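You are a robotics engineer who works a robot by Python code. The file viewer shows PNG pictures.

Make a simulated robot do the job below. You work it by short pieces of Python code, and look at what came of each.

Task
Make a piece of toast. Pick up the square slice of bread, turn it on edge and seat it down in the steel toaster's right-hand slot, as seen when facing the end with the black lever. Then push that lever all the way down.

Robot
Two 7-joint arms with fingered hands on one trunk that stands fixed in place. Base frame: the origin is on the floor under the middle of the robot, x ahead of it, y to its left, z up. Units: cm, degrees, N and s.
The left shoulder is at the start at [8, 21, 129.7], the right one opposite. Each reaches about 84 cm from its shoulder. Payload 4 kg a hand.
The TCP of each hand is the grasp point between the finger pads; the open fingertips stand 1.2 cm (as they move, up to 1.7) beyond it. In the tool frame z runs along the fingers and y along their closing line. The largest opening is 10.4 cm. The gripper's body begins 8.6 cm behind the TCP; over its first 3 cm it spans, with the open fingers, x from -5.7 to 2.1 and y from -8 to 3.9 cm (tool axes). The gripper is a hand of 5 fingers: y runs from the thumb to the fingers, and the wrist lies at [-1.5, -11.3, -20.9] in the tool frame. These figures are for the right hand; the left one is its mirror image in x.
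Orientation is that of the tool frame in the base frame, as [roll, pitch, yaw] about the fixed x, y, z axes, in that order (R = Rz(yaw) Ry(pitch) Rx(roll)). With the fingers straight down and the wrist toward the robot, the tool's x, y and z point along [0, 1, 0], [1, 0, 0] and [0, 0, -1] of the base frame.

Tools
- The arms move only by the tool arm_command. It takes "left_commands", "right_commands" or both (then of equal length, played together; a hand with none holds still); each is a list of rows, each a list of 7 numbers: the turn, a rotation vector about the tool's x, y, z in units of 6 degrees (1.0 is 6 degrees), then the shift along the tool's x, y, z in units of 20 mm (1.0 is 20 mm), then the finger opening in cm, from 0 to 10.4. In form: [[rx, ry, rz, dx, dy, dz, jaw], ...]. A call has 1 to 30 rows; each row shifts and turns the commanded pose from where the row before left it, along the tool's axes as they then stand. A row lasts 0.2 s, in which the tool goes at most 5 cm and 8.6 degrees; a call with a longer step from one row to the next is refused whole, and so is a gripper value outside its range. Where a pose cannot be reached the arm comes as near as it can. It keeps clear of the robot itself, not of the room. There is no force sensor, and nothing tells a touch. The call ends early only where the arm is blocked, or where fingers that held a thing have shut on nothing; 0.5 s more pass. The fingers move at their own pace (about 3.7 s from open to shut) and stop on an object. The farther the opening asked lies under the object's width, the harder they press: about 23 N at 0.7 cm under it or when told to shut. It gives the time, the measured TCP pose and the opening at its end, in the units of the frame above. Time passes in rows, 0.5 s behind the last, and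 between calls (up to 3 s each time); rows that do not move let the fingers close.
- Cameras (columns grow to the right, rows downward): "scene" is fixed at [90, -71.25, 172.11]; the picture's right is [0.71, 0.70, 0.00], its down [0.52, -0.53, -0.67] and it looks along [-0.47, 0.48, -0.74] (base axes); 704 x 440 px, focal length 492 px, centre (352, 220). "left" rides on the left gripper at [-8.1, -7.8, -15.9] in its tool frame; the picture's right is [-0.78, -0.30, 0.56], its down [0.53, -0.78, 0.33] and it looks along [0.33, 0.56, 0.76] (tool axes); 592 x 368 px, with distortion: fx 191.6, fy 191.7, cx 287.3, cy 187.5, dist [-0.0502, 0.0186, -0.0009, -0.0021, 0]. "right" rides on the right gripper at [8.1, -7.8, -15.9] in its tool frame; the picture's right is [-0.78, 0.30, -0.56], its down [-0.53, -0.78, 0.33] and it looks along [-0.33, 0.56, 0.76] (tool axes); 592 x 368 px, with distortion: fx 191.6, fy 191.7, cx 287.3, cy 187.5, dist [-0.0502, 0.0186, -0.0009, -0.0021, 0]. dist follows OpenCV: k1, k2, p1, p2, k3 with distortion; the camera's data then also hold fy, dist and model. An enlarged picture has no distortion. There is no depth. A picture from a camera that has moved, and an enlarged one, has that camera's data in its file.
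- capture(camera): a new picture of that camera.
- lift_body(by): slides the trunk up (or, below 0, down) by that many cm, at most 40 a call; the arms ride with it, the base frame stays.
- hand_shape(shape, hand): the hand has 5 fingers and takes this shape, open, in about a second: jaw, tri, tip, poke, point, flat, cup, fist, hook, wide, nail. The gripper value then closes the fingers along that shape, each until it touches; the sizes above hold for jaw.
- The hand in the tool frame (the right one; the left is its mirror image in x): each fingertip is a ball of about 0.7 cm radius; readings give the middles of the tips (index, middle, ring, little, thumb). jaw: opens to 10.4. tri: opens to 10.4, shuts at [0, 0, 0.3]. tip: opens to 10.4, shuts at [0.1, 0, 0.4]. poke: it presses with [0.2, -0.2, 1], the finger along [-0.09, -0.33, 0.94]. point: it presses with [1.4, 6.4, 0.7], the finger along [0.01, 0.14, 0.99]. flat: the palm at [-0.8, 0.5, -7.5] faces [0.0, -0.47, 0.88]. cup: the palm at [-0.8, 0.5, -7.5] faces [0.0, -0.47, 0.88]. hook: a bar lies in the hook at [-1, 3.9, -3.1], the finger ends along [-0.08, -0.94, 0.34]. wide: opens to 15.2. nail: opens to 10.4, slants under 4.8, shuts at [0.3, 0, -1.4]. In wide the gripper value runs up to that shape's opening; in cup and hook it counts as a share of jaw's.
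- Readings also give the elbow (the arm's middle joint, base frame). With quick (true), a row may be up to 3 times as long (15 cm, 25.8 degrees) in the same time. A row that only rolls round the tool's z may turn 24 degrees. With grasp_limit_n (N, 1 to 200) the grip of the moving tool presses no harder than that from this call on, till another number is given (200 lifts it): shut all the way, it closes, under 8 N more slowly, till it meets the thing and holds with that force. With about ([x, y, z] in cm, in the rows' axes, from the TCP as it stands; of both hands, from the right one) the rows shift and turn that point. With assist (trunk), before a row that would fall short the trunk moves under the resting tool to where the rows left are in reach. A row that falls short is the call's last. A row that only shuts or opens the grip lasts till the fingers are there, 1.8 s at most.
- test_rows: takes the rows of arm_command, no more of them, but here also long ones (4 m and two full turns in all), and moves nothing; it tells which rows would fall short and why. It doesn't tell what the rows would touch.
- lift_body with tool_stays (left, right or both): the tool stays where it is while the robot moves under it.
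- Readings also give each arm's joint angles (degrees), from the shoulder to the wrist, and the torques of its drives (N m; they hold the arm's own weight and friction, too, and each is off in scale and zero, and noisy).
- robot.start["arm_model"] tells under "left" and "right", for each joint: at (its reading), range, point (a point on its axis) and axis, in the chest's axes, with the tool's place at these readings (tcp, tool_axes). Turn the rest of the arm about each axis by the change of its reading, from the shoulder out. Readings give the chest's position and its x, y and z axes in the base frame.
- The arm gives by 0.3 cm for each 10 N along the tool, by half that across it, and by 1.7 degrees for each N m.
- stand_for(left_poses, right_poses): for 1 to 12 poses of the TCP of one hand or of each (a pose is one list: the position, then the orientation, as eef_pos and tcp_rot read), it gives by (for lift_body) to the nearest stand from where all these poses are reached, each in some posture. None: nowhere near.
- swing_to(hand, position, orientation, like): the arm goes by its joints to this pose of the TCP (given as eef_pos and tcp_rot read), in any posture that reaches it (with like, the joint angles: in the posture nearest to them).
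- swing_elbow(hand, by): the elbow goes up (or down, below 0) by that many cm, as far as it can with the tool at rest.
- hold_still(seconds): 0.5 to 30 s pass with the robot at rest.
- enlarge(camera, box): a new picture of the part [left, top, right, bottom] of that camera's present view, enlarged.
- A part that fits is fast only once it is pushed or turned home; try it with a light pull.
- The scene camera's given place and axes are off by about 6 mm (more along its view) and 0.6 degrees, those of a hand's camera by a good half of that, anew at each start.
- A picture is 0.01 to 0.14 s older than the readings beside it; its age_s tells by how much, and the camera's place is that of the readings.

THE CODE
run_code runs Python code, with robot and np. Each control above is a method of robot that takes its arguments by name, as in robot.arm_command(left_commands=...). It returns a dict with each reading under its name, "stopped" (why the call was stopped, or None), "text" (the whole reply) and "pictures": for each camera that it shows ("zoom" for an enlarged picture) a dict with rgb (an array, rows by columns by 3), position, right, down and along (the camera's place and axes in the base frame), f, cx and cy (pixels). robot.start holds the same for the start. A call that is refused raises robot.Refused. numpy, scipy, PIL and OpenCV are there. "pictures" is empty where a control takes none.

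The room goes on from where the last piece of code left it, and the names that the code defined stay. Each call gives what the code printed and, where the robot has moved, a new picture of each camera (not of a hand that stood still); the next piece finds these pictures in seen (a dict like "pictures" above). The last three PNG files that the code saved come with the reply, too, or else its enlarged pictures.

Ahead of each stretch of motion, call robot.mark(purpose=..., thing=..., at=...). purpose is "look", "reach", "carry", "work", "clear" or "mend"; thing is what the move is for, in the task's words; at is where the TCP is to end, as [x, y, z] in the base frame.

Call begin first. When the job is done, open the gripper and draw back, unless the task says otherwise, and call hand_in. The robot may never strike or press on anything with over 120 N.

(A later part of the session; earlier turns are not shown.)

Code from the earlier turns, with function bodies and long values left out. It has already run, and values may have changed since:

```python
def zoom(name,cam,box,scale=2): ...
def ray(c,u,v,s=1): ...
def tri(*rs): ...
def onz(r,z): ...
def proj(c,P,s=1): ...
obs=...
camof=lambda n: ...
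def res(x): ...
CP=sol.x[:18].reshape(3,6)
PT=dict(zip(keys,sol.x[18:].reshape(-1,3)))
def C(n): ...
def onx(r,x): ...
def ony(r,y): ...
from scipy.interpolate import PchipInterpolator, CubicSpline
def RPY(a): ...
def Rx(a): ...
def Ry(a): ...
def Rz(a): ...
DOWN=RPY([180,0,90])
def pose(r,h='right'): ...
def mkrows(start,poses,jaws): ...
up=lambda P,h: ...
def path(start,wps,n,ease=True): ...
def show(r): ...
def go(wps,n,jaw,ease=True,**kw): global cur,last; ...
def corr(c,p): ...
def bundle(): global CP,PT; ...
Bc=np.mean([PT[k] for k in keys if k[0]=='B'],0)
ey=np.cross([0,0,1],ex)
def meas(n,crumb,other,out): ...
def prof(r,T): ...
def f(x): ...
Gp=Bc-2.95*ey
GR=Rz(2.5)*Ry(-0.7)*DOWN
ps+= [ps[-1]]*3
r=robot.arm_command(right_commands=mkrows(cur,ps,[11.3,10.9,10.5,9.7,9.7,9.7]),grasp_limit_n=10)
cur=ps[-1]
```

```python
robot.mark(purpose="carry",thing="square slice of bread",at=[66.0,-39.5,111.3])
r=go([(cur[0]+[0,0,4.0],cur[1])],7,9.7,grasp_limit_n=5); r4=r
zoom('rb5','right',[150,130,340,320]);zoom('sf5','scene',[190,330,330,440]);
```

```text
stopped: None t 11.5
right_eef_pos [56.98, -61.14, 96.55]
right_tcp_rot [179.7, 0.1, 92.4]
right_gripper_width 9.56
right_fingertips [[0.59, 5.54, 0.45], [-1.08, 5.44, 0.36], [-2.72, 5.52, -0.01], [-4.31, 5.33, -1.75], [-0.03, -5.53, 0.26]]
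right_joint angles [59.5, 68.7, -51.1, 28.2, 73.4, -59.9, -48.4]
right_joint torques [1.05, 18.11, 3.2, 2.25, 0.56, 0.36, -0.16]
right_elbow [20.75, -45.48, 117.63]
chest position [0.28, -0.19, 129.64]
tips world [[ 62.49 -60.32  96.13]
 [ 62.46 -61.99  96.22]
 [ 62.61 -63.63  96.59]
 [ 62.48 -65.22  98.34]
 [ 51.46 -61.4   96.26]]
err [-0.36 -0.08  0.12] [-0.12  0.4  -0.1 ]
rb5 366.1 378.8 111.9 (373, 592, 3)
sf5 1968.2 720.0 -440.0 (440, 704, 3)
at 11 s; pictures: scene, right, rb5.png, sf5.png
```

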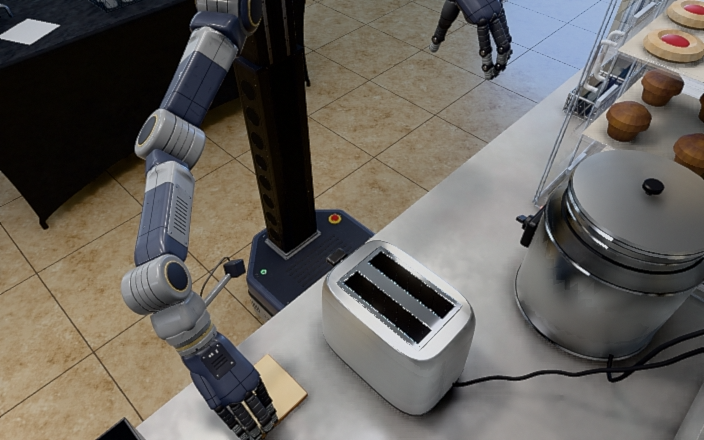

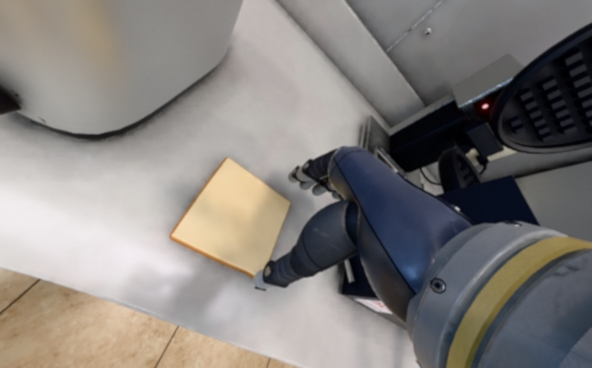

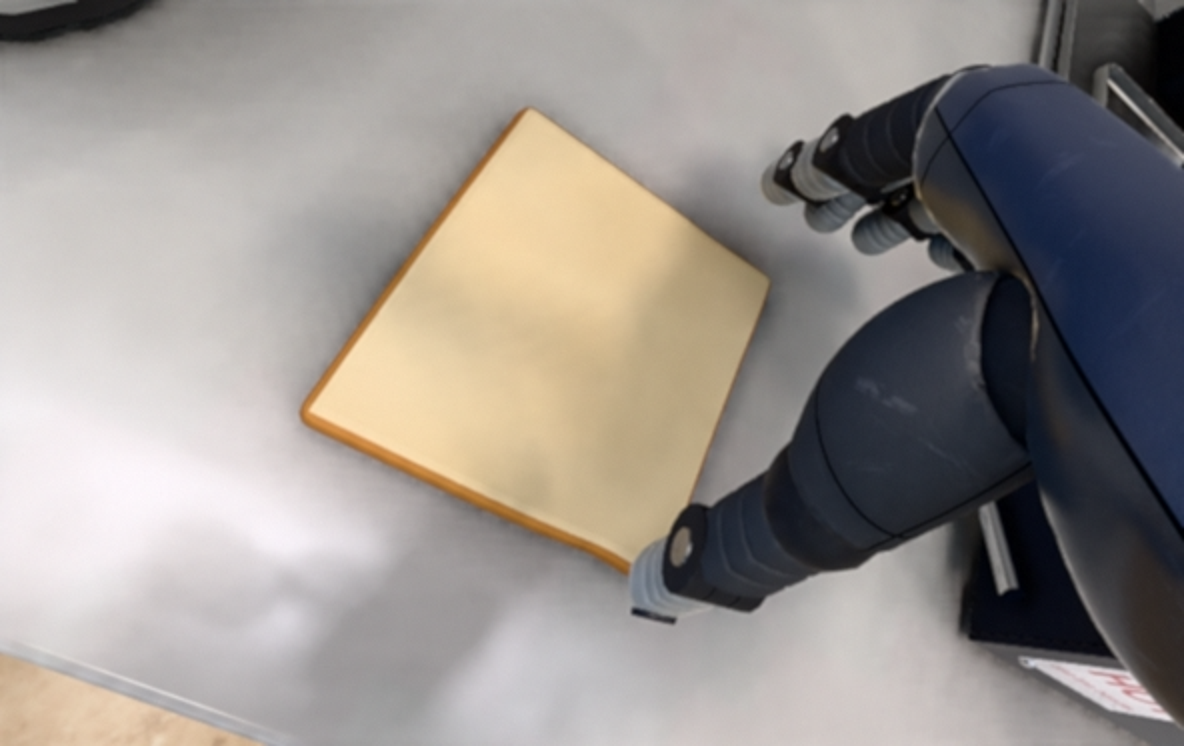

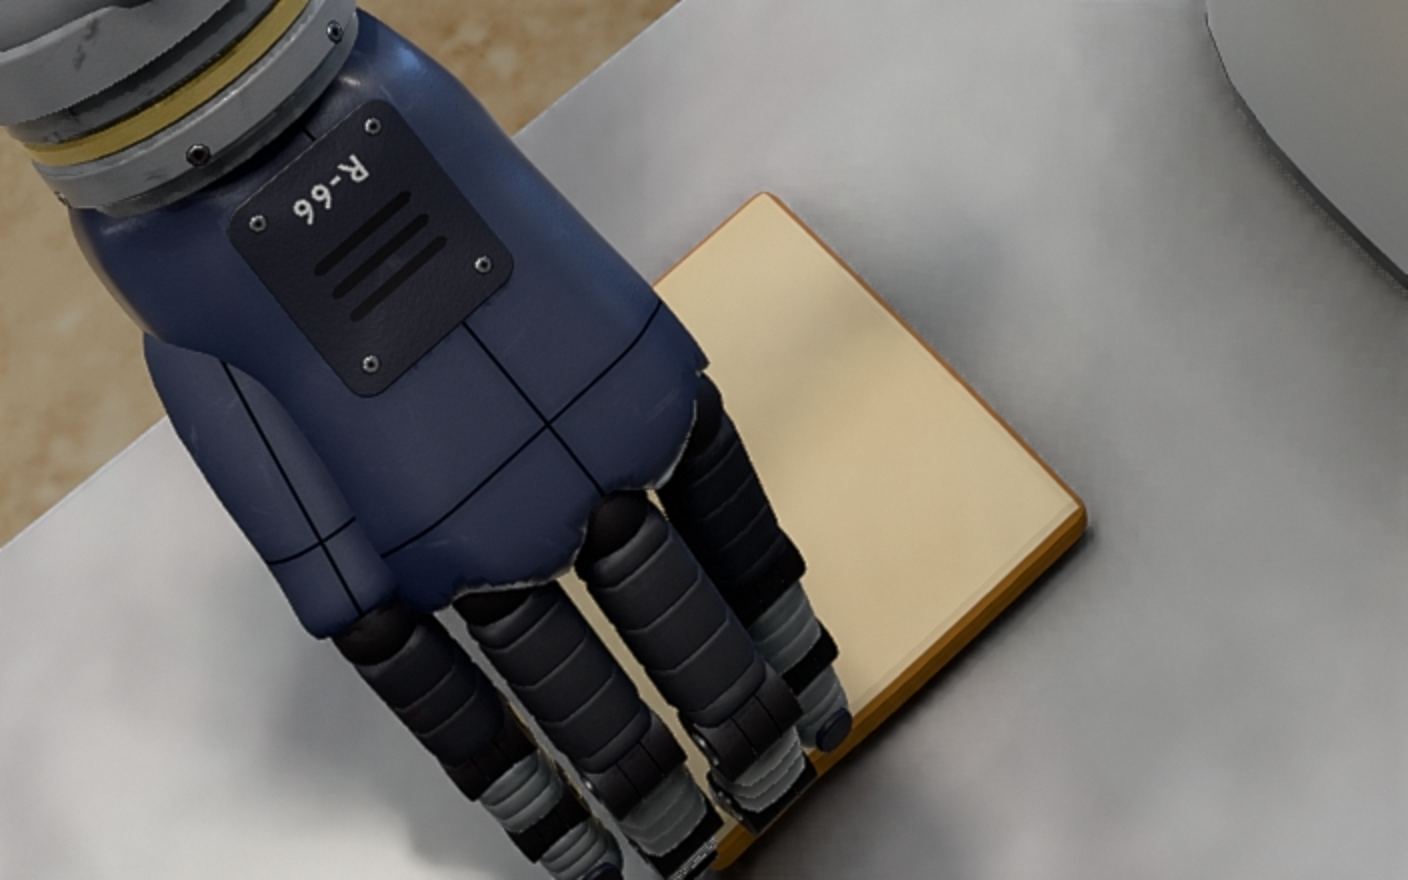

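```python
for k,uv in dict(nl=(308,411),fl=(530,108),fr=(769,280)).items(): print(k,onz(ray(C('rb5'),*uv,2),92.69))
for uv in [(580,828),(1000,488),(1380,185)]: print('edge',onz(ray(C('sw'),*uv,2),91.55))
for uv in [(0,546),(680,0)]: print('edge',onz(ray(C('sf5'),*uv,2),91.55))
for uv in [(0,642),(285,745),(0,657),(245,745)]: print('edge r5',onz(ray(C('rb5'),*uv,2),91.55))
for uv in [(0,500),(450,744),(0,512)]: print('edge r',onz(ray(C('rb'),*uv,2),91.55))
print('slab bottom',onx(ray(C('rb'),0,566,2),45.9))
sc=corr(robot.start['pictures']['scene'],CP[0]);print('black table',onz(ray(sc,43,228),0))
D0=(np.array([57.2,-57.1,92.7]),GR); D1=(np.array([47.4,-57.1,92.7]),Ry(-0.7)*DOWN)
for pit in (90,80,75):
    F=(np.array([44.0,-57.5,92.3]),Ry(-pit)*DOWN)
    for yaw in (-90,90):
        J=(np.array([65.5,-39.8,111.0]),Rz(yaw)*DOWN)
        print(pit,yaw,robot.test_rows(right_commands=mkrows(cur,[D0,D1,F,up(F,5),(np.array([50,-52,112]),Rz(yaw/2)*Ry(-30)*DOWN),up(J,10),J,up(J,6),(np.array([52.5,-36.8,114]),Ry(-45)*DOWN),(np.array([52.5,-36.8,100]),Ry(-45)*DOWN)],10.4))['text'].split('\n')[0])
zoom('rb6','right',[150,130,340,320]);
```

```text
nl [ 51.59 -53.18  92.69]
fl [ 61.58 -53.11  92.69]
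fr [ 61.54 -62.56  92.69]
edge [ 45.91 -75.67  91.55]
edge [ 45.92 -56.38  91.55]
edge [ 46.12 -34.75  91.55]
edge [ 45.87 -69.06  91.55]
edge [ 45.97 -51.32  91.55]
edge r5 [ 46.1  -51.3   91.55]
edge r5 [ 46.05 -56.69  91.55]
edge r5 [ 45.91 -51.46  91.55]
edge r5 [ 45.85 -56.    91.55]
edge r [ 46.16 -45.72  91.55]
edge r [ 46.1  -58.41  91.55]
edge r [ 45.91 -45.86  91.55]
slab bottom [ 45.9  -46.94  87.96]
black table [-117.54  -64.61    0.  ]
90 -90 right hand would fall short: row 3 (row 3: joint 4 at its end (1 is at the shoulder); short by 0.4 cm and 10.0 degrees; another posture of the arm reaches the last pose; with assist the robot looks for a place from which the rows are in reach)
90 90 right hand would fall short: row 3, 6, 7, 8, 9 (row 3: joint 4 at its end (1 is at the shoulder); short by 0.4 cm and 10.0 degrees; another posture of the arm reaches the last pose; with assist the robot looks for a place from which the rows are in reach)
80 -90 every row is in reach
80 90 right hand would fall short: row 6, 7, 8, 9 (row 6: joint 4 at its end (1 is at the shoulder); short by 9.7 cm and 24.0 degrees; another posture of the arm reaches the last pose; with assist the robot looks for a place from which the rows are in reach)
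75 -90 every row is in reach
75 90 right hand would fall short: row 6, 7, 8, 9 (row 6: joint 4 at its end (1 is at the shoulder); short by 9.4 cm and 23.0 degrees; another posture of the arm reaches the last pose; with assist the robot looks for a place from which the rows are in reach)
rb6 366.1 378.8 111.9 (373, 592, 3)
at 11 s; pictures: scene, rb6.png
```

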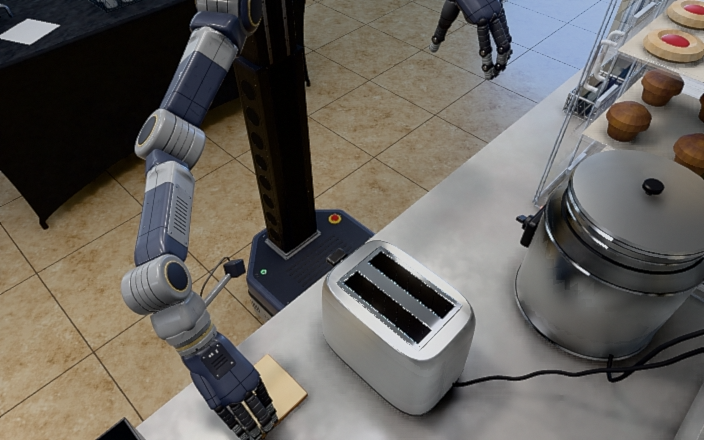

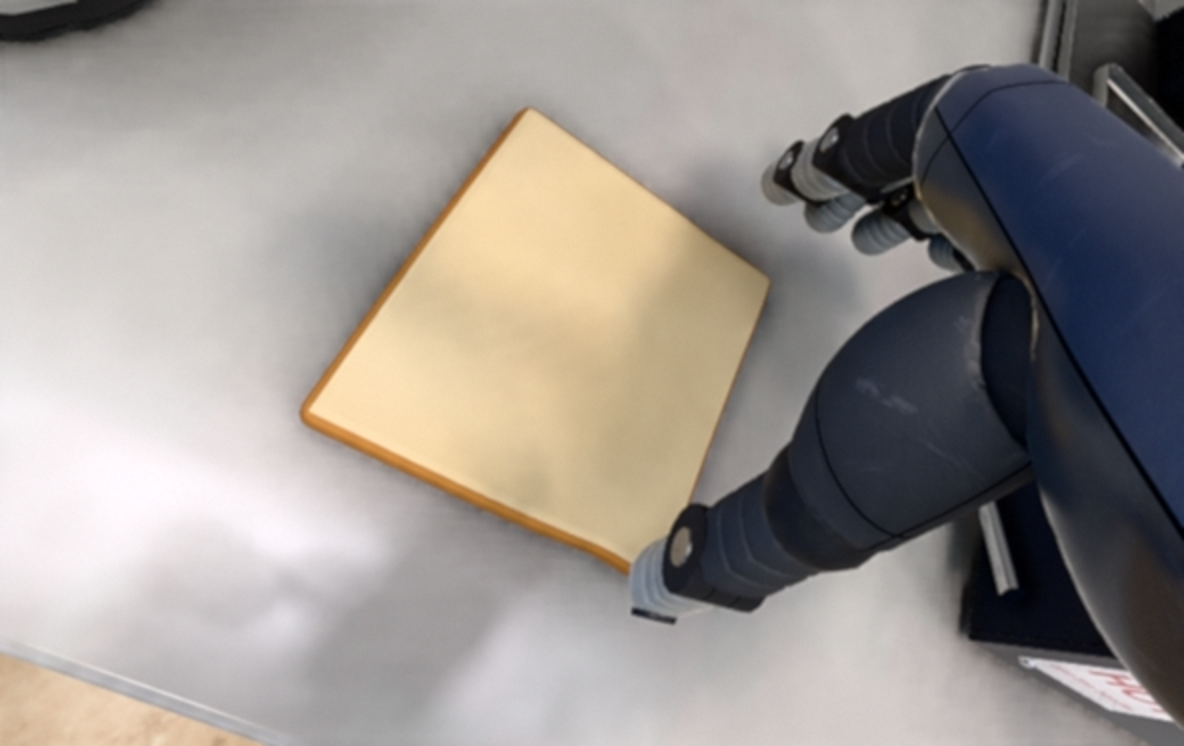

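```python
robot.mark(purpose="mend",thing="square slice of bread",at=[47.1,-57.5,92.65])
DR=Rz(0.2)*Ry(-0.5)*DOWN
r=go([(np.array([57.05,-58.0,95.3]),DR),(np.array([56.95,-57.55,92.58]),DR)],9,[12.0]*8+[11.6])
assert r['stopped'] is None and abs(r['right_eef_pos'][2]-92.65)<0.25
r=go([(np.array([47.3,-57.5,92.62]),DR)],12,10.9); r5=r
zoom('rb7','right',[150,130,340,320]);zoom('sf7','scene',[170,300,320,420]);
```

```text
stopped: None t 13.7
right_eef_pos [56.59, -57.5, 92.72]
right_tcp_rot [179.7, 0.1, 90.2]
right_gripper_width 11.67
right_fingertips [[0.63, 6.45, -0.1], [-1.11, 6.51, 0.07], [-2.8, 6.47, -0.43], [-4.2, 5.89, -1.96], [-0.04, -6.48, -0.19]]
right_joint angles [62.2, 60.8, -53.7, 39.4, 67.2, -56.1, -39.1]
right_joint torques [1.62, 16.64, 3.3, 3.07, 0.38, 0.57, -0.12]
right_elbow [18.33, -44.63, 114.18]
chest position [0.28, -0.18, 129.64]
tips world [[ 63.04 -56.85  92.85]
 [ 63.1  -58.59  92.69]
 [ 63.07 -60.28  93.19]
 [ 62.48 -61.68  94.72]
 [ 50.11 -57.56  92.88]]
err [-0.36  0.05  0.14] [-0.1  0.2 -0. ]
stopped: None t 16.4
right_eef_pos [46.95, -57.32, 92.85]
right_tcp_rot [179.5, 0.2, 90.2]
right_gripper_width 10.97
right_fingertips [[0.55, 6.19, 0.16], [-1.09, 6.2, 0.14], [-2.81, 6.23, -0.14], [-4.33, 5.92, -2.09], [0.05, -6.23, 0.02]]
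right_joint angles [81.9, 50.8, -57.7, 62.9, 62.7, -63.5, -37.5]
right_joint torques [1.51, 13.68, 3.88, 2.69, 0.32, 0.39, -0.17]
right_elbow [9.38, -43.61, 109.91]
chest position [0.33, -0.19, 129.6]
tips world [[ 53.14 -56.75  92.74]
 [ 53.15 -58.39  92.77]
 [ 53.19 -60.11  93.05]
 [ 52.87 -61.62  95.01]
 [ 40.72 -57.29  92.78]]
err [-0.35  0.18  0.23] [-0.2 -0.  -0. ]
rb7 366.1 378.8 111.9 (373, 592, 3)
sf7 1804.2 744.3 -293.3 (440, 704, 3)
at 16 s; pictures: scene, right, rb7.png, sf7.png
```

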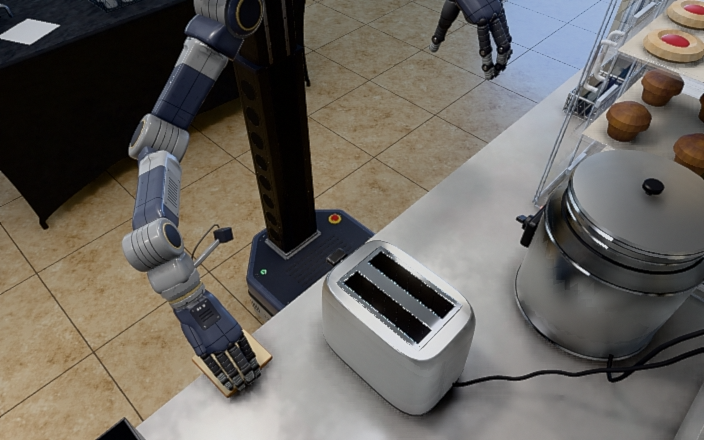

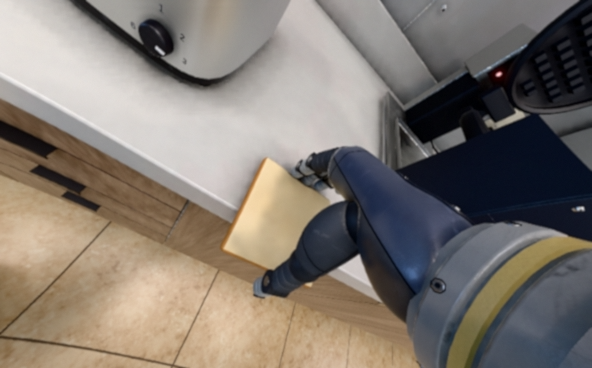

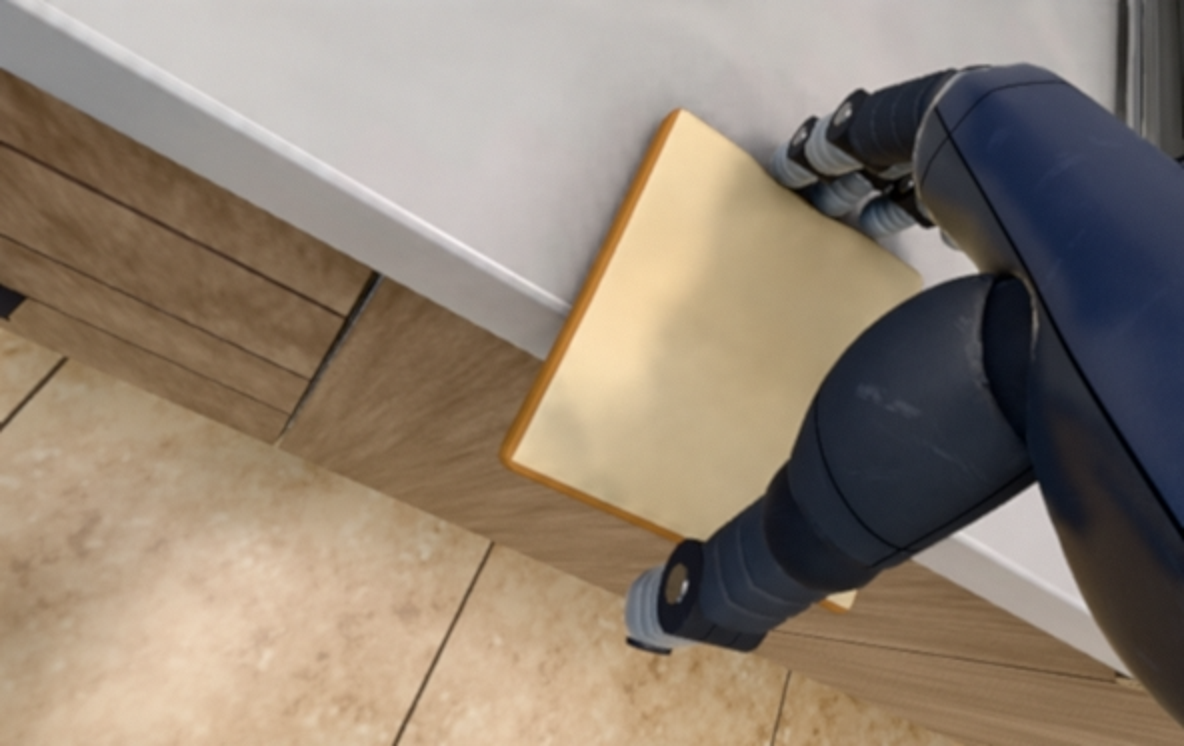

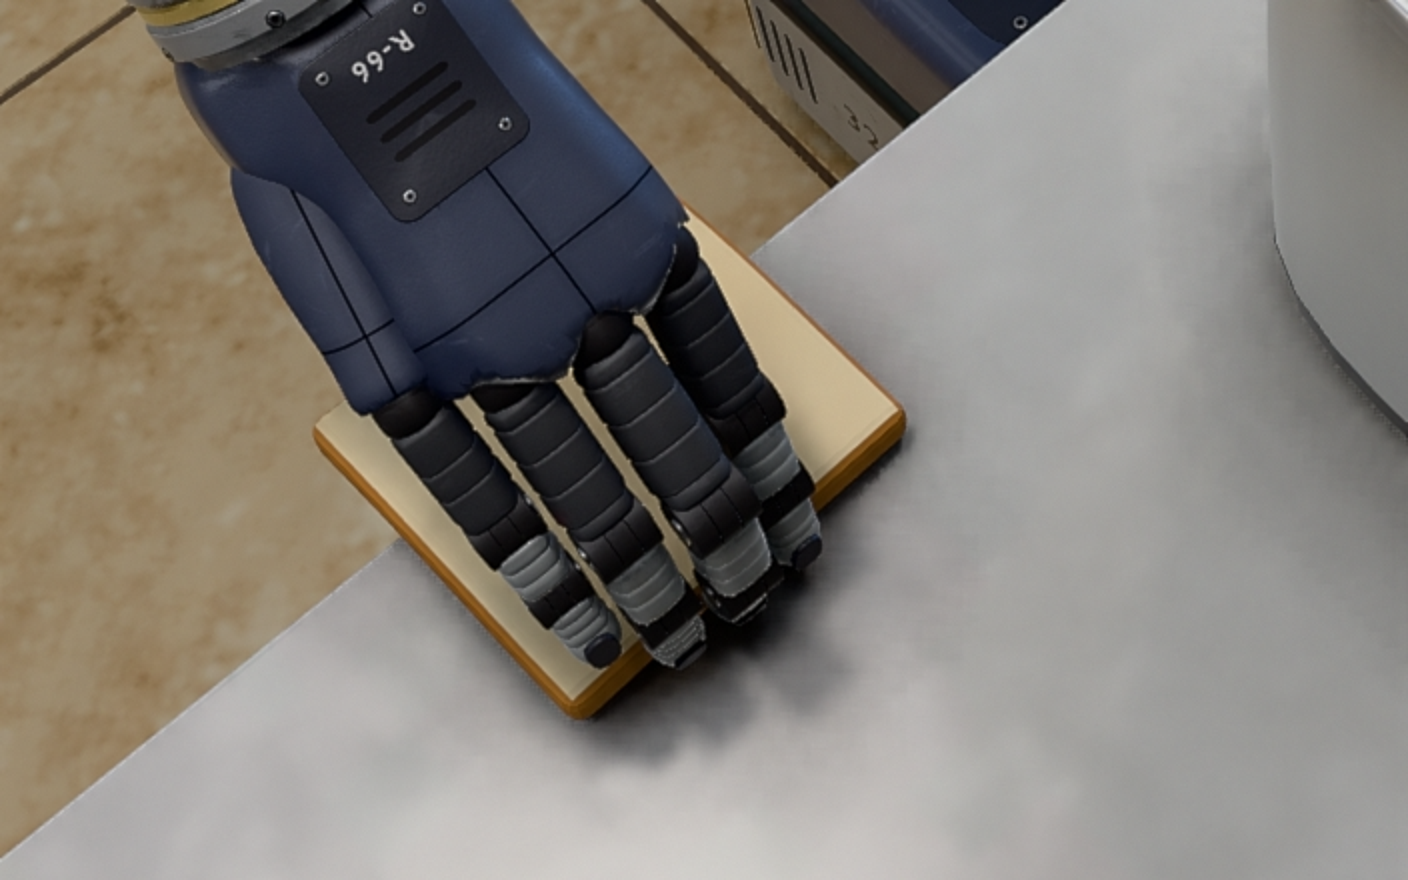

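```python
o7=dict(nl=dict(rb7=(511,459)),nr=dict(rb7=(849,609),sf7=(316,428)),fl=dict(rb7=(682,109),sf7=(899,409)),fr=dict(rb7=(921,275),sf7=(573,700)))
for k,o in o7.items():
    print(k,[onz(ray(C(n),*uv,2),92.69) for n,uv in o.items()], tri(*[ray(C(n),*uv,2) for n,uv in o.items()]) if len(o)>1 else '')
for uv in [(50,0),(570,308),(957,533),(1092,610),(562,318)]: print('edge',onz(ray(C('rb7'),*uv,2),91.55))
for uv in [(400,540),(752,255)]: print('edge',onz(ray(C('sf7'),*uv,2),91.55))
```

```text
nl [array([ 42.15, -53.  ,  92.69])] 
nr [array([ 42.38, -62.22,  92.69]), array([ 42.88, -62.86,  92.69])] (array([ 42.51, -62.78,  92.04]), array([0.02, 0.02]))
fl [array([ 52.25, -52.9 ,  92.69]), array([ 52.37, -52.97,  92.69])] (array([ 52.32, -52.93,  92.59]), array([0.01, 0.01]))
fr [array([ 52.5 , -62.33,  92.69]), array([ 52.58, -62.53,  92.69])] (array([ 52.57, -62.48,  92.58]), array([0.06, 0.06]))
edge [ 46.2  -41.4   91.55]
edge [ 46.03 -52.91  91.55]
edge [ 45.95 -66.68  91.55]
edge [ 45.95 -73.35  91.55]
edge [ 45.71 -52.85  91.55]
edge [ 46.01 -62.95  91.55]
edge [ 46.02 -52.61  91.55]
at 16 s; pictures: none, as the robot has not moved
```

```python
n=20
s=np.arange(1,n+1)/n
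sm=lambda t:np.clip(t,0,1)**2*(3-2*np.clip(t,0,1))
th=0.5+80.5*(0.5*sm(s/0.85)+0.5*np.clip(s/0.85,0,1))
w=np.interp(s,[0,0.12,0.85,1],[10.9,10.9,3.8,3.8])
zt=np.interp(w,[3.8,6,9.6,10.9],[0.7,0.75,0.28,0.03])
t0=cur[0]+cur[1].apply([0,-6.15,0.03])
T=PchipInterpolator([0,0.3,0.65,0.85,1],[t0,[41.0,-57.5,91.9],[41.2,-57.45,89.4],[43.1,-57.4,89.1],[44.35,-57.4,89.1]])(s)
ps=[]
for a,ww,z,t,ss in zip(th,w,zt,T,s):
    R=Rz(0.2+1.2*ss)*Ry(-a)*DOWN
    ps.append((t+R.apply([0,ww/2+0.7,-z]),R))
    print(round(a),round(ww,1),t,ps[-1][0]+R.apply([0,ww/2+0.7,z]))
rows=mkrows(cur,ps,w)
tx=robot.test_rows(right_commands=rows)['text'];print(tx)
if tx.startswith('every row'):
    robot.mark(purpose="reach",thing="square slice of bread",at=[44.1,-57.3,91.95])
    r=robot.arm_command(right_commands=rows); cur=ps[-1]; last=r6=r; show(r); print(cur[0])
    zoom('rb8','right',[170,110,380,320]);zoom('sf8','scene',[170,300,320,420]);
```

```text
3 10.9 [ 41.1  -57.52  92.51] [ 53.38 -57.46  93.21]
7 10.9 [ 41.07 -57.52  92.44] [ 53.28 -57.45  93.89]
11 10.6 [ 41.04 -57.51  92.34] [ 52.83 -57.43  94.61]
16 10.1 [ 41.02 -57.51  92.21] [ 52.11 -57.42  95.31]
21 9.6 [ 41.   -57.5   92.06] [ 51.32 -57.41  95.97]
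26 9.1 [ 41.  -57.5  91.9] [ 50.46 -57.41  96.56]
32 8.7 [ 41.   -57.49  91.66] [ 49.54 -57.4   96.98]
38 8.2 [ 41.02 -57.49  91.29] [ 48.58 -57.4   97.16]
44 7.7 [ 41.04 -57.48  90.84] [ 47.61 -57.4   97.13]
50 7.2 [ 41.06 -57.48  90.38] [ 46.64 -57.4   96.93]
55 6.7 [ 41.1  -57.47  89.95] [ 45.72 -57.4   96.62]
61 6.2 [ 41.15 -57.46  89.6 ] [ 44.87 -57.4   96.26]
66 5.7 [ 41.2  -57.45  89.4 ] [ 44.12 -57.4   95.92]
71 5.3 [ 41.45 -57.44  89.29] [ 43.66 -57.4   95.57]
75 4.8 [ 41.96 -57.42  89.19] [ 43.58 -57.39  95.15]
78 4.3 [ 42.57 -57.41  89.12] [ 43.72 -57.38  94.69]
81 3.8 [ 43.1 -57.4  89.1] [ 43.91 -57.38  94.24]
81 3.8 [ 43.53 -57.4   89.1 ] [ 44.35 -57.38  94.24]
81 3.8 [ 43.95 -57.4   89.1 ] [ 44.76 -57.38  94.24]
81 3.8 [ 44.35 -57.4   89.1 ] [ 45.16 -57.38  94.24]
right hand would fall short: row 17 (row 17: joint 4 at its end (1 is at the shoulder); short by 0.3 cm and 2.0 degrees; the last pose is in reach with the trunk moved by -10.0 cm; with assist the robot looks for a place from which the rows are in reach)
right fingertips at the last pose, as now bent (base frame): [[44.9, -56.7, 97.9], [45.0, -58.4, 97.9], [44.8, -60.1, 98.0], [42.8, -61.7, 98.0], [42.8, -57.4, 85.7]]
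at 16 s; pictures: scene
```

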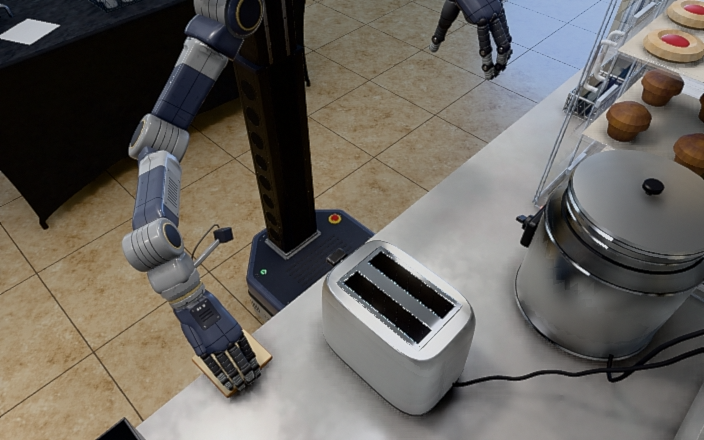

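```python
th=0.5+74.5*(0.5*sm(s/0.85)+0.5*np.clip(s/0.85,0,1))
ps=[]
for a,ww,z,t,ss in zip(th,w,zt,T,s):
    R=Rz(0.2+1.2*ss)*Ry(-a)*DOWN
    ps.append((t+R.apply([0,ww/2+0.7,-z]),R))
rows=mkrows(cur,ps,w)
tx=robot.test_rows(right_commands=rows)['text'];print(tx)
if tx.startswith('every row'):
    robot.mark(purpose="reach",thing="square slice of bread",at=[44.1,-57.3,91.95])
    r=robot.arm_command(right_commands=rows); cur=ps[-1]; last=r6=r; show(r); print(cur[0])
    zoom('rb8','right',[170,110,380,320]);zoom('sf8','scene',[170,300,320,420]);
```

```text
every row is in reach
right fingertips at the last pose, as now bent (base frame): [[45.8, -56.7, 97.7], [45.9, -58.4, 97.8], [45.7, -60.1, 97.9], [43.7, -61.6, 98.1], [42.5, -57.4, 85.9]]
stopped: None t 20.8
right_eef_pos [44.14, -57.31, 91.82]
right_tcp_rot [105.1, 0.2, 91.3]
right_gripper_width 3.81
right_fingertips [[0.61, 2.65, 0.38], [-1.06, 2.61, 0.34], [-2.71, 2.71, -0.06], [-4.17, 2.77, -1.24], [-0.01, -2.59, 0.28]]
right_joint angles [74.0, 36.5, -15.9, 13.3, 131.4, -90.6, -134.5]
right_joint torques [1.14, 12.69, 1.42, 2.97, 0.85, -1.04, -0.18]
right_elbow [11.77, -36.79, 104.6]
chest position [0.45, -0.23, 129.68]
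tips world [[ 45.18 -56.67  94.28]
 [ 45.17 -58.34  94.25]
 [ 44.85 -60.    94.46]
 [ 43.76 -61.48  94.83]
 [ 43.74 -57.34  89.25]]
[ 44.35 -57.4   91.79]
rb8 331.6 317.1 136.5 (373, 592, 3)
sf8 1804.2 744.3 -293.3 (440, 704, 3)
at 21 s; pictures: scene, right, rb8.png, sf8.png
```

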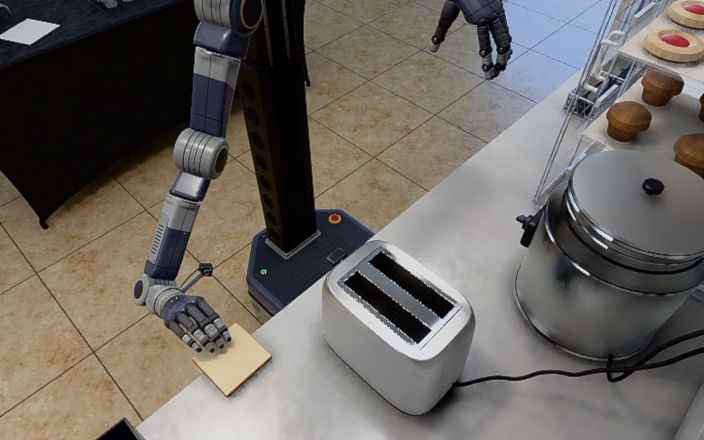

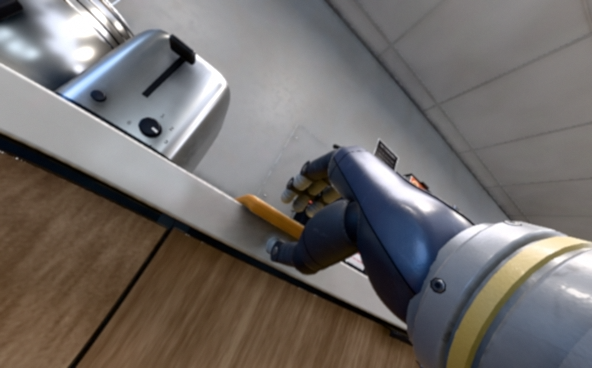

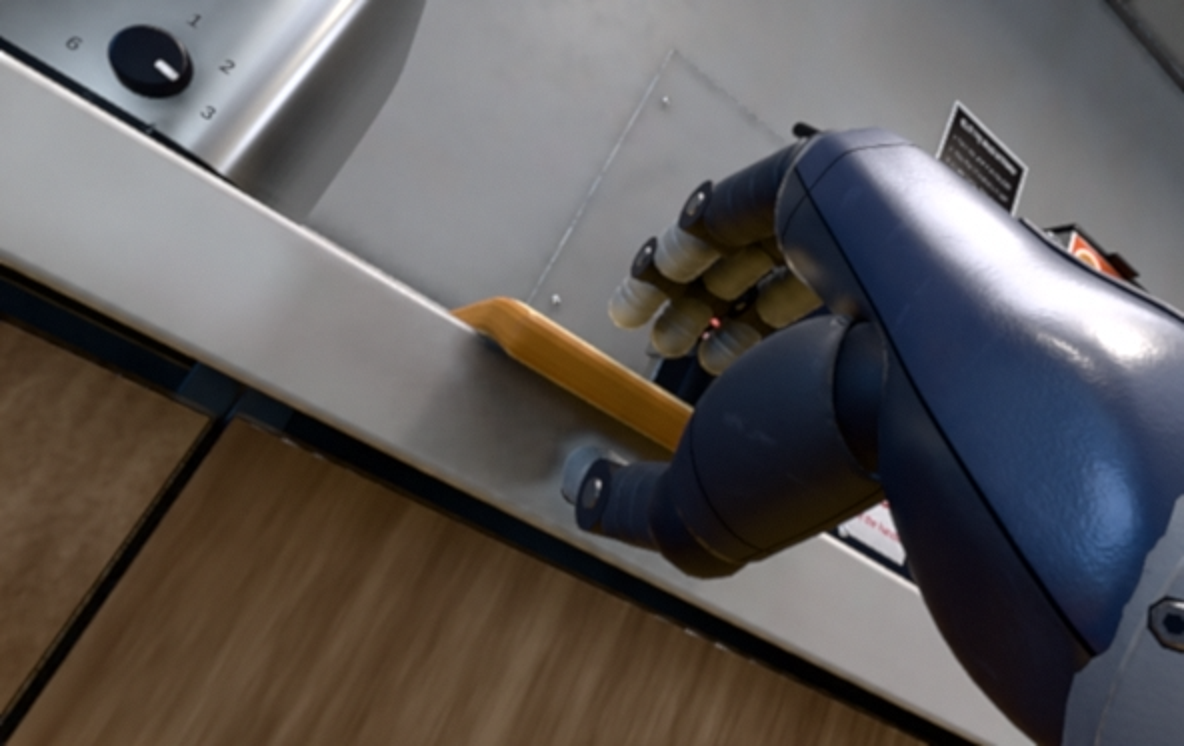

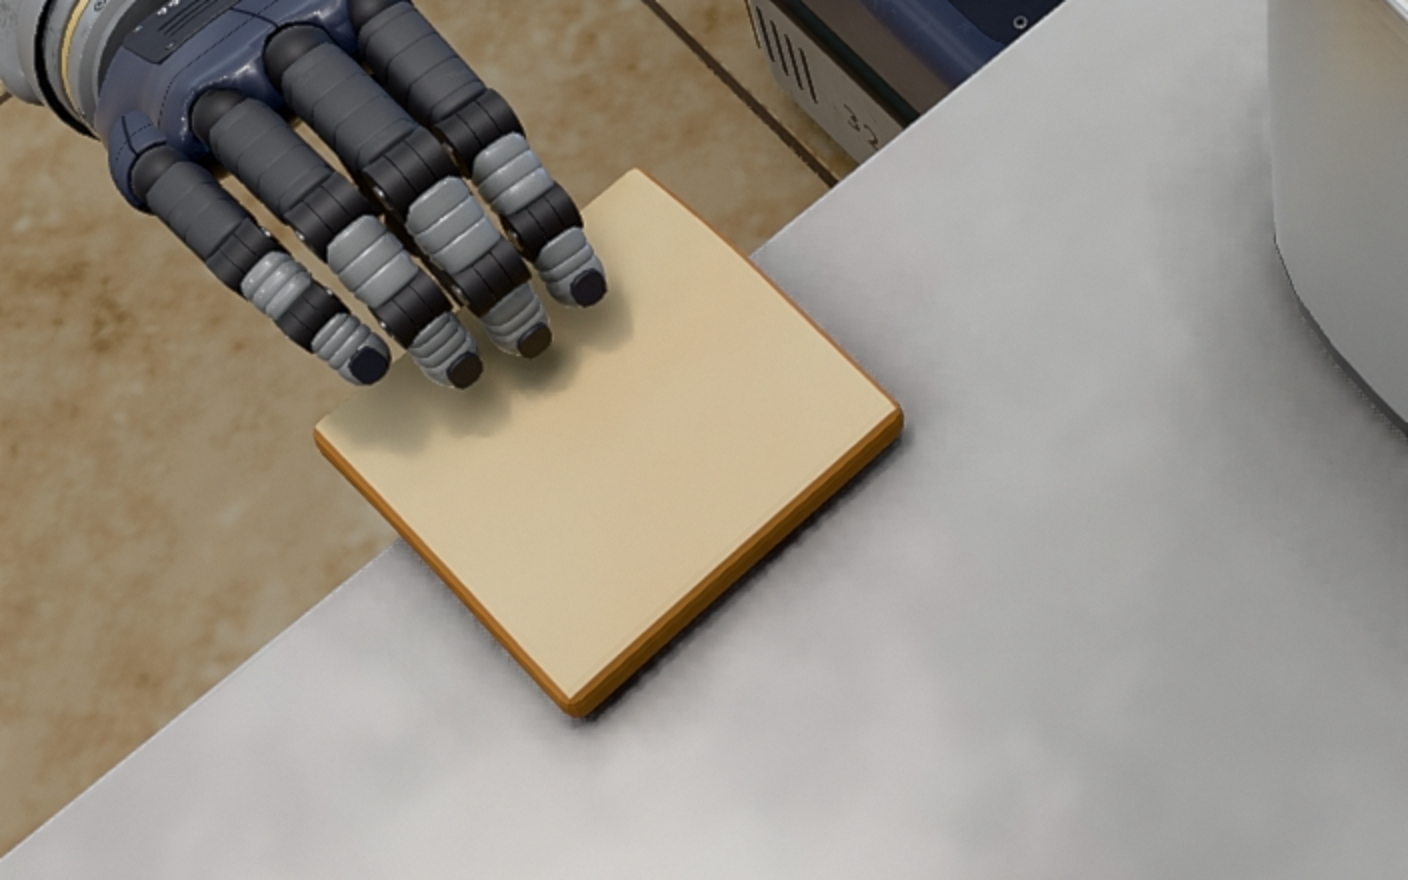

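```python
zoom('rl8','right',[70,20,240,160])
print(tri(ray(C('rb8'),510,298,2),ray(C('sf8'),635,169,2)))
ps=path(cur,[(cur[0]+[0.35,0,0.15],cur[1])],3,False); ps+=[ps[-1]]*2
r=robot.arm_command(right_commands=mkrows(cur,ps,0.0),grasp_limit_n=4); cur=ps[-1]; last=r7=r; show(r)
zoom('rb9','right',[210,150,340,280]);zoom('sf9','scene',[170,300,320,420]);
```

```text
rl8 494.3 644.9 444.1 (373, 592, 3)
(array([ 42.12, -52.92,  91.72]), array([0.29, 0.29]))
stopped: None t 22.2
right_eef_pos [44.38, -57.23, 92.08]
right_tcp_rot [105.0, 0.2, 91.4]
right_gripper_width 0.47
right_fingertips [[0.65, 0.69, 0.54], [-1.12, 0.74, 0.49], [-2.73, 1.05, -0.02], [-4.31, 0.8, -1.22], [-0.01, -1.34, 0.22]]
right_joint angles [73.9, 36.3, -15.8, 14.3, 131.3, -90.0, -134.1]
right_joint torques [1.49, 12.28, 1.11, 2.95, 0.7, -0.84, -0.12]
right_elbow [11.99, -36.76, 104.39]
chest position [0.43, -0.21, 129.68]
tips world [[ 45.06 -56.56  92.6 ]
 [ 45.07 -58.33  92.67]
 [ 44.7  -59.95  93.11]
 [ 43.51 -61.56  93.18]
 [ 44.25 -57.25  90.73]]
rb9 542.5 330.9 106.8 (373, 592, 3)
sf9 1804.2 744.3 -293.3 (440, 704, 3)
at 23 s; pictures: scene, right, rl8.png, rb9.png, sf9.png
```

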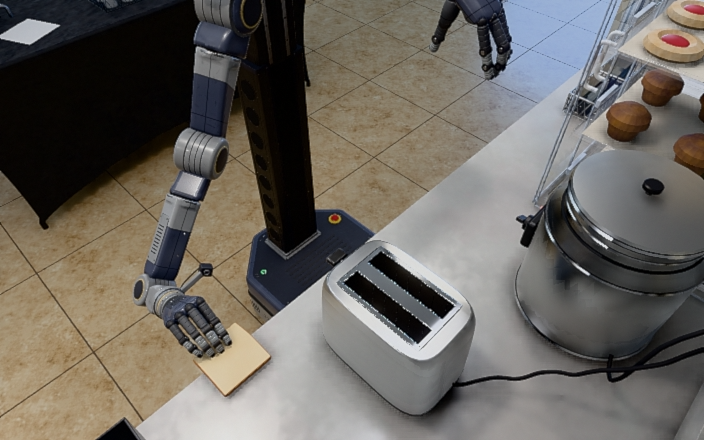

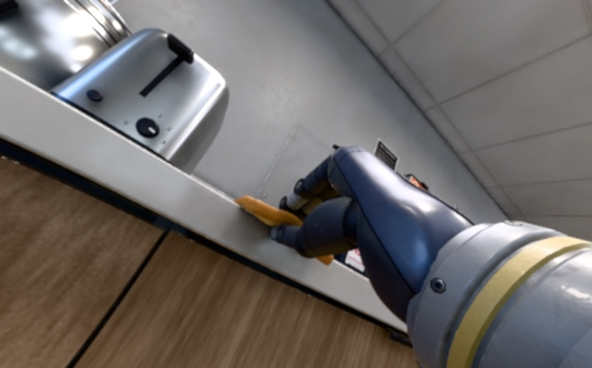

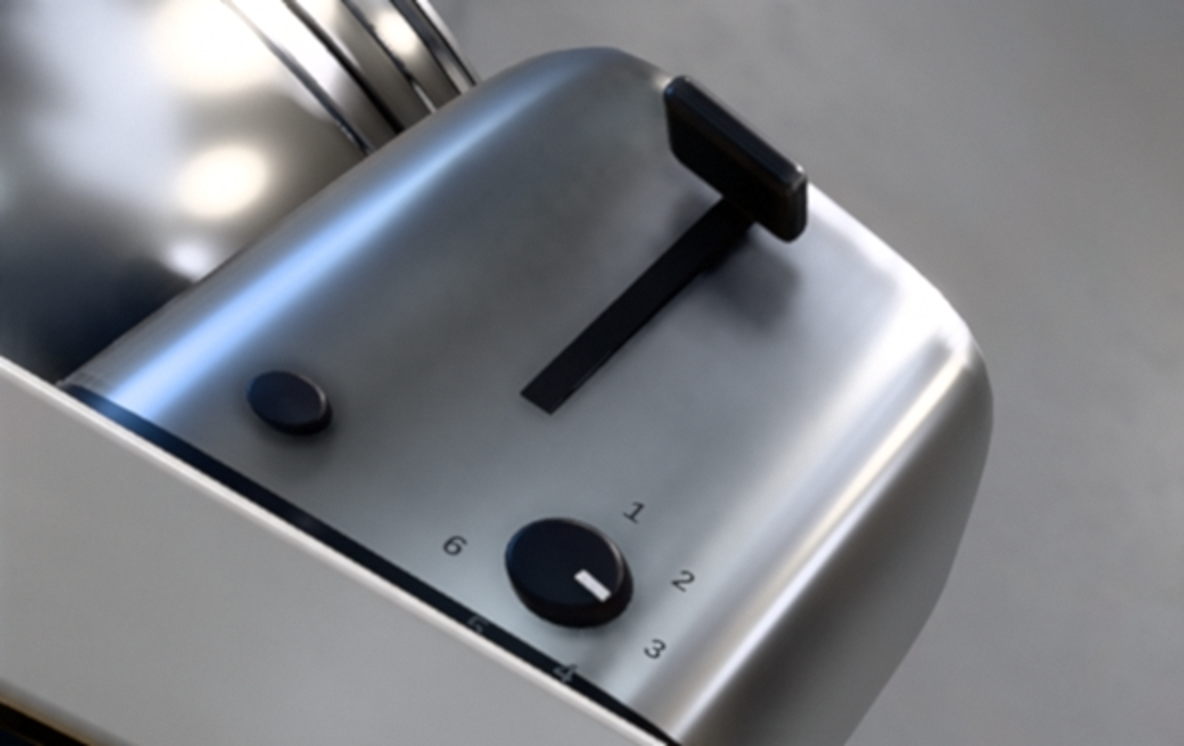

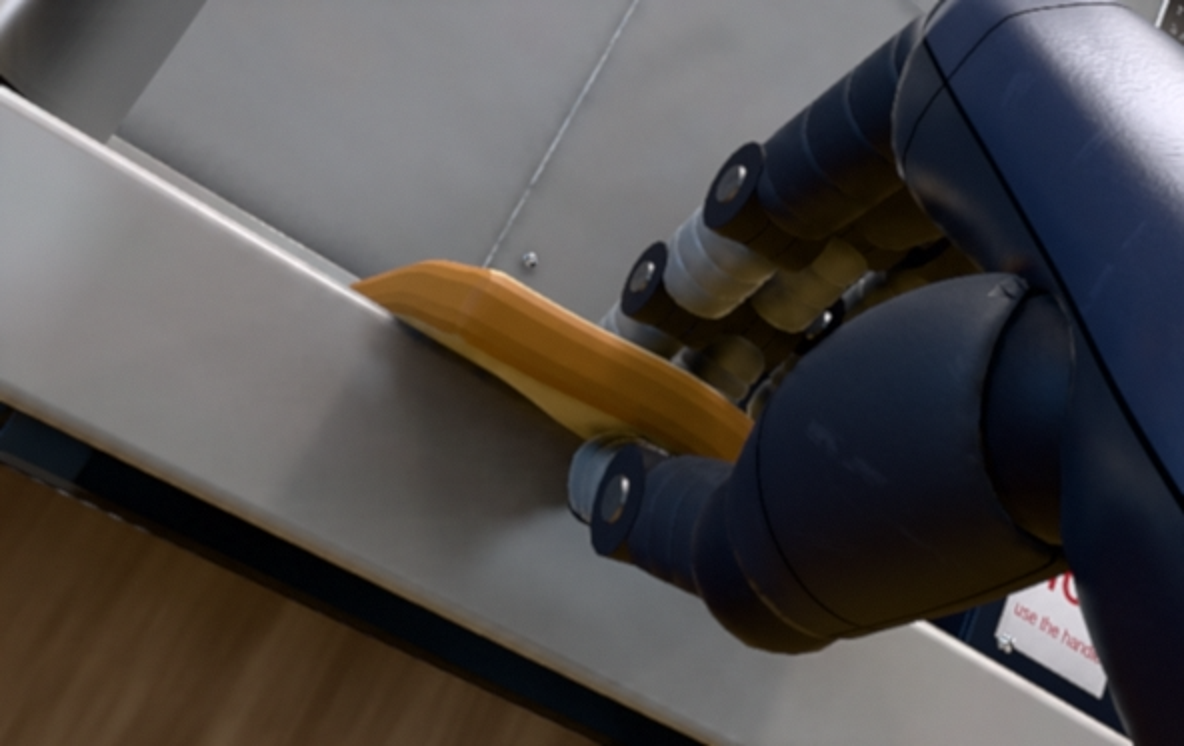

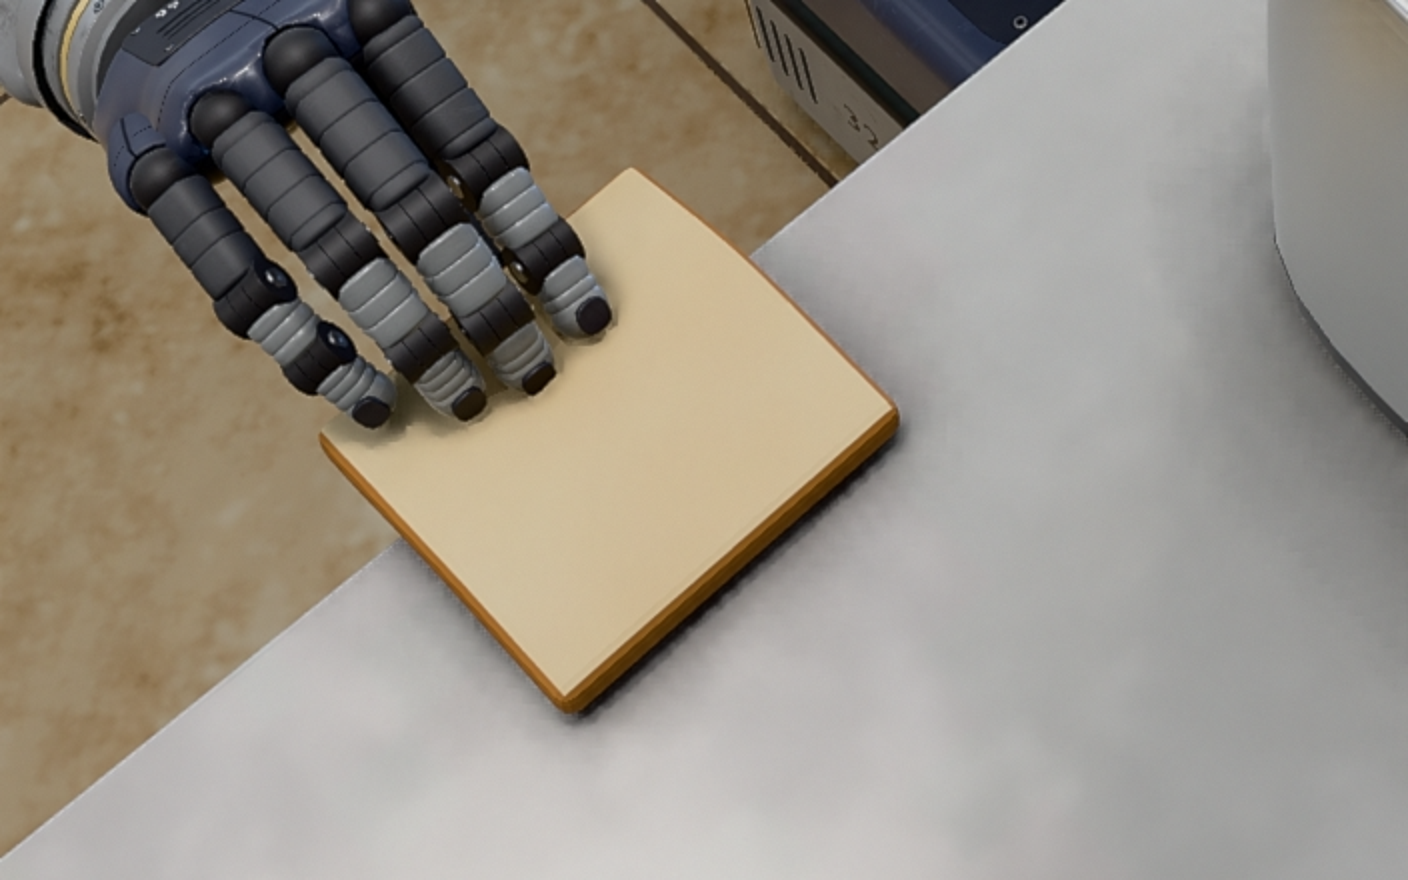

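```python
robot.mark(purpose="carry",thing="square slice of bread",at=[65.7,-39.8,110.8])
r=go([(cur[0]+[0.5,0.05,4.0],Rz(0)*Ry(-68)*DOWN),(np.array([48.5,-56.8,102.0]),Rz(-12)*Ry(-45)*DOWN)],11,0.0); r8=r
zoom('rb10','right',[170,90,350,270]);zoom('sf10','scene',[170,270,340,410]);
```

```text
stopped: None t 26.2
right_eef_pos [48.17, -56.67, 102.01]
right_tcp_rot [134.8, 0.1, 77.8]
right_gripper_width 0.0
right_fingertips [[0.58, 0.38, 0.38], [-1.18, 0.36, 0.41], [-2.72, -0.07, -0.01], [-4.24, 0.02, -1.16], [0.06, -1.06, 0.35]]
right_joint angles [86.7, 21.1, -33.4, 83.5, 78.6, -44.5, -65.7]
right_joint torques [1.32, 9.4, 2.16, 4.41, 0.92, 0.52, -0.16]
right_elbow [7.19, -29.96, 101.27]
chest position [0.44, -0.19, 129.63]
tips world [[ 48.82 -56.22 102.01]
 [ 48.45 -57.94 101.98]
 [ 47.54 -59.32 101.97]
 [ 46.48 -60.64 102.85]
 [ 47.7  -56.51 101.01]]
err [-0.33  0.13  0.01] [-0.14 -0.17 -0.2 ]
rb10 389.1 352.4 201.9 (373, 592, 3)
sf10 1546.4 656.9 -157.1 (440, 704, 3)
at 26 s; pictures: scene, right, rb10.png, sf10.png
```

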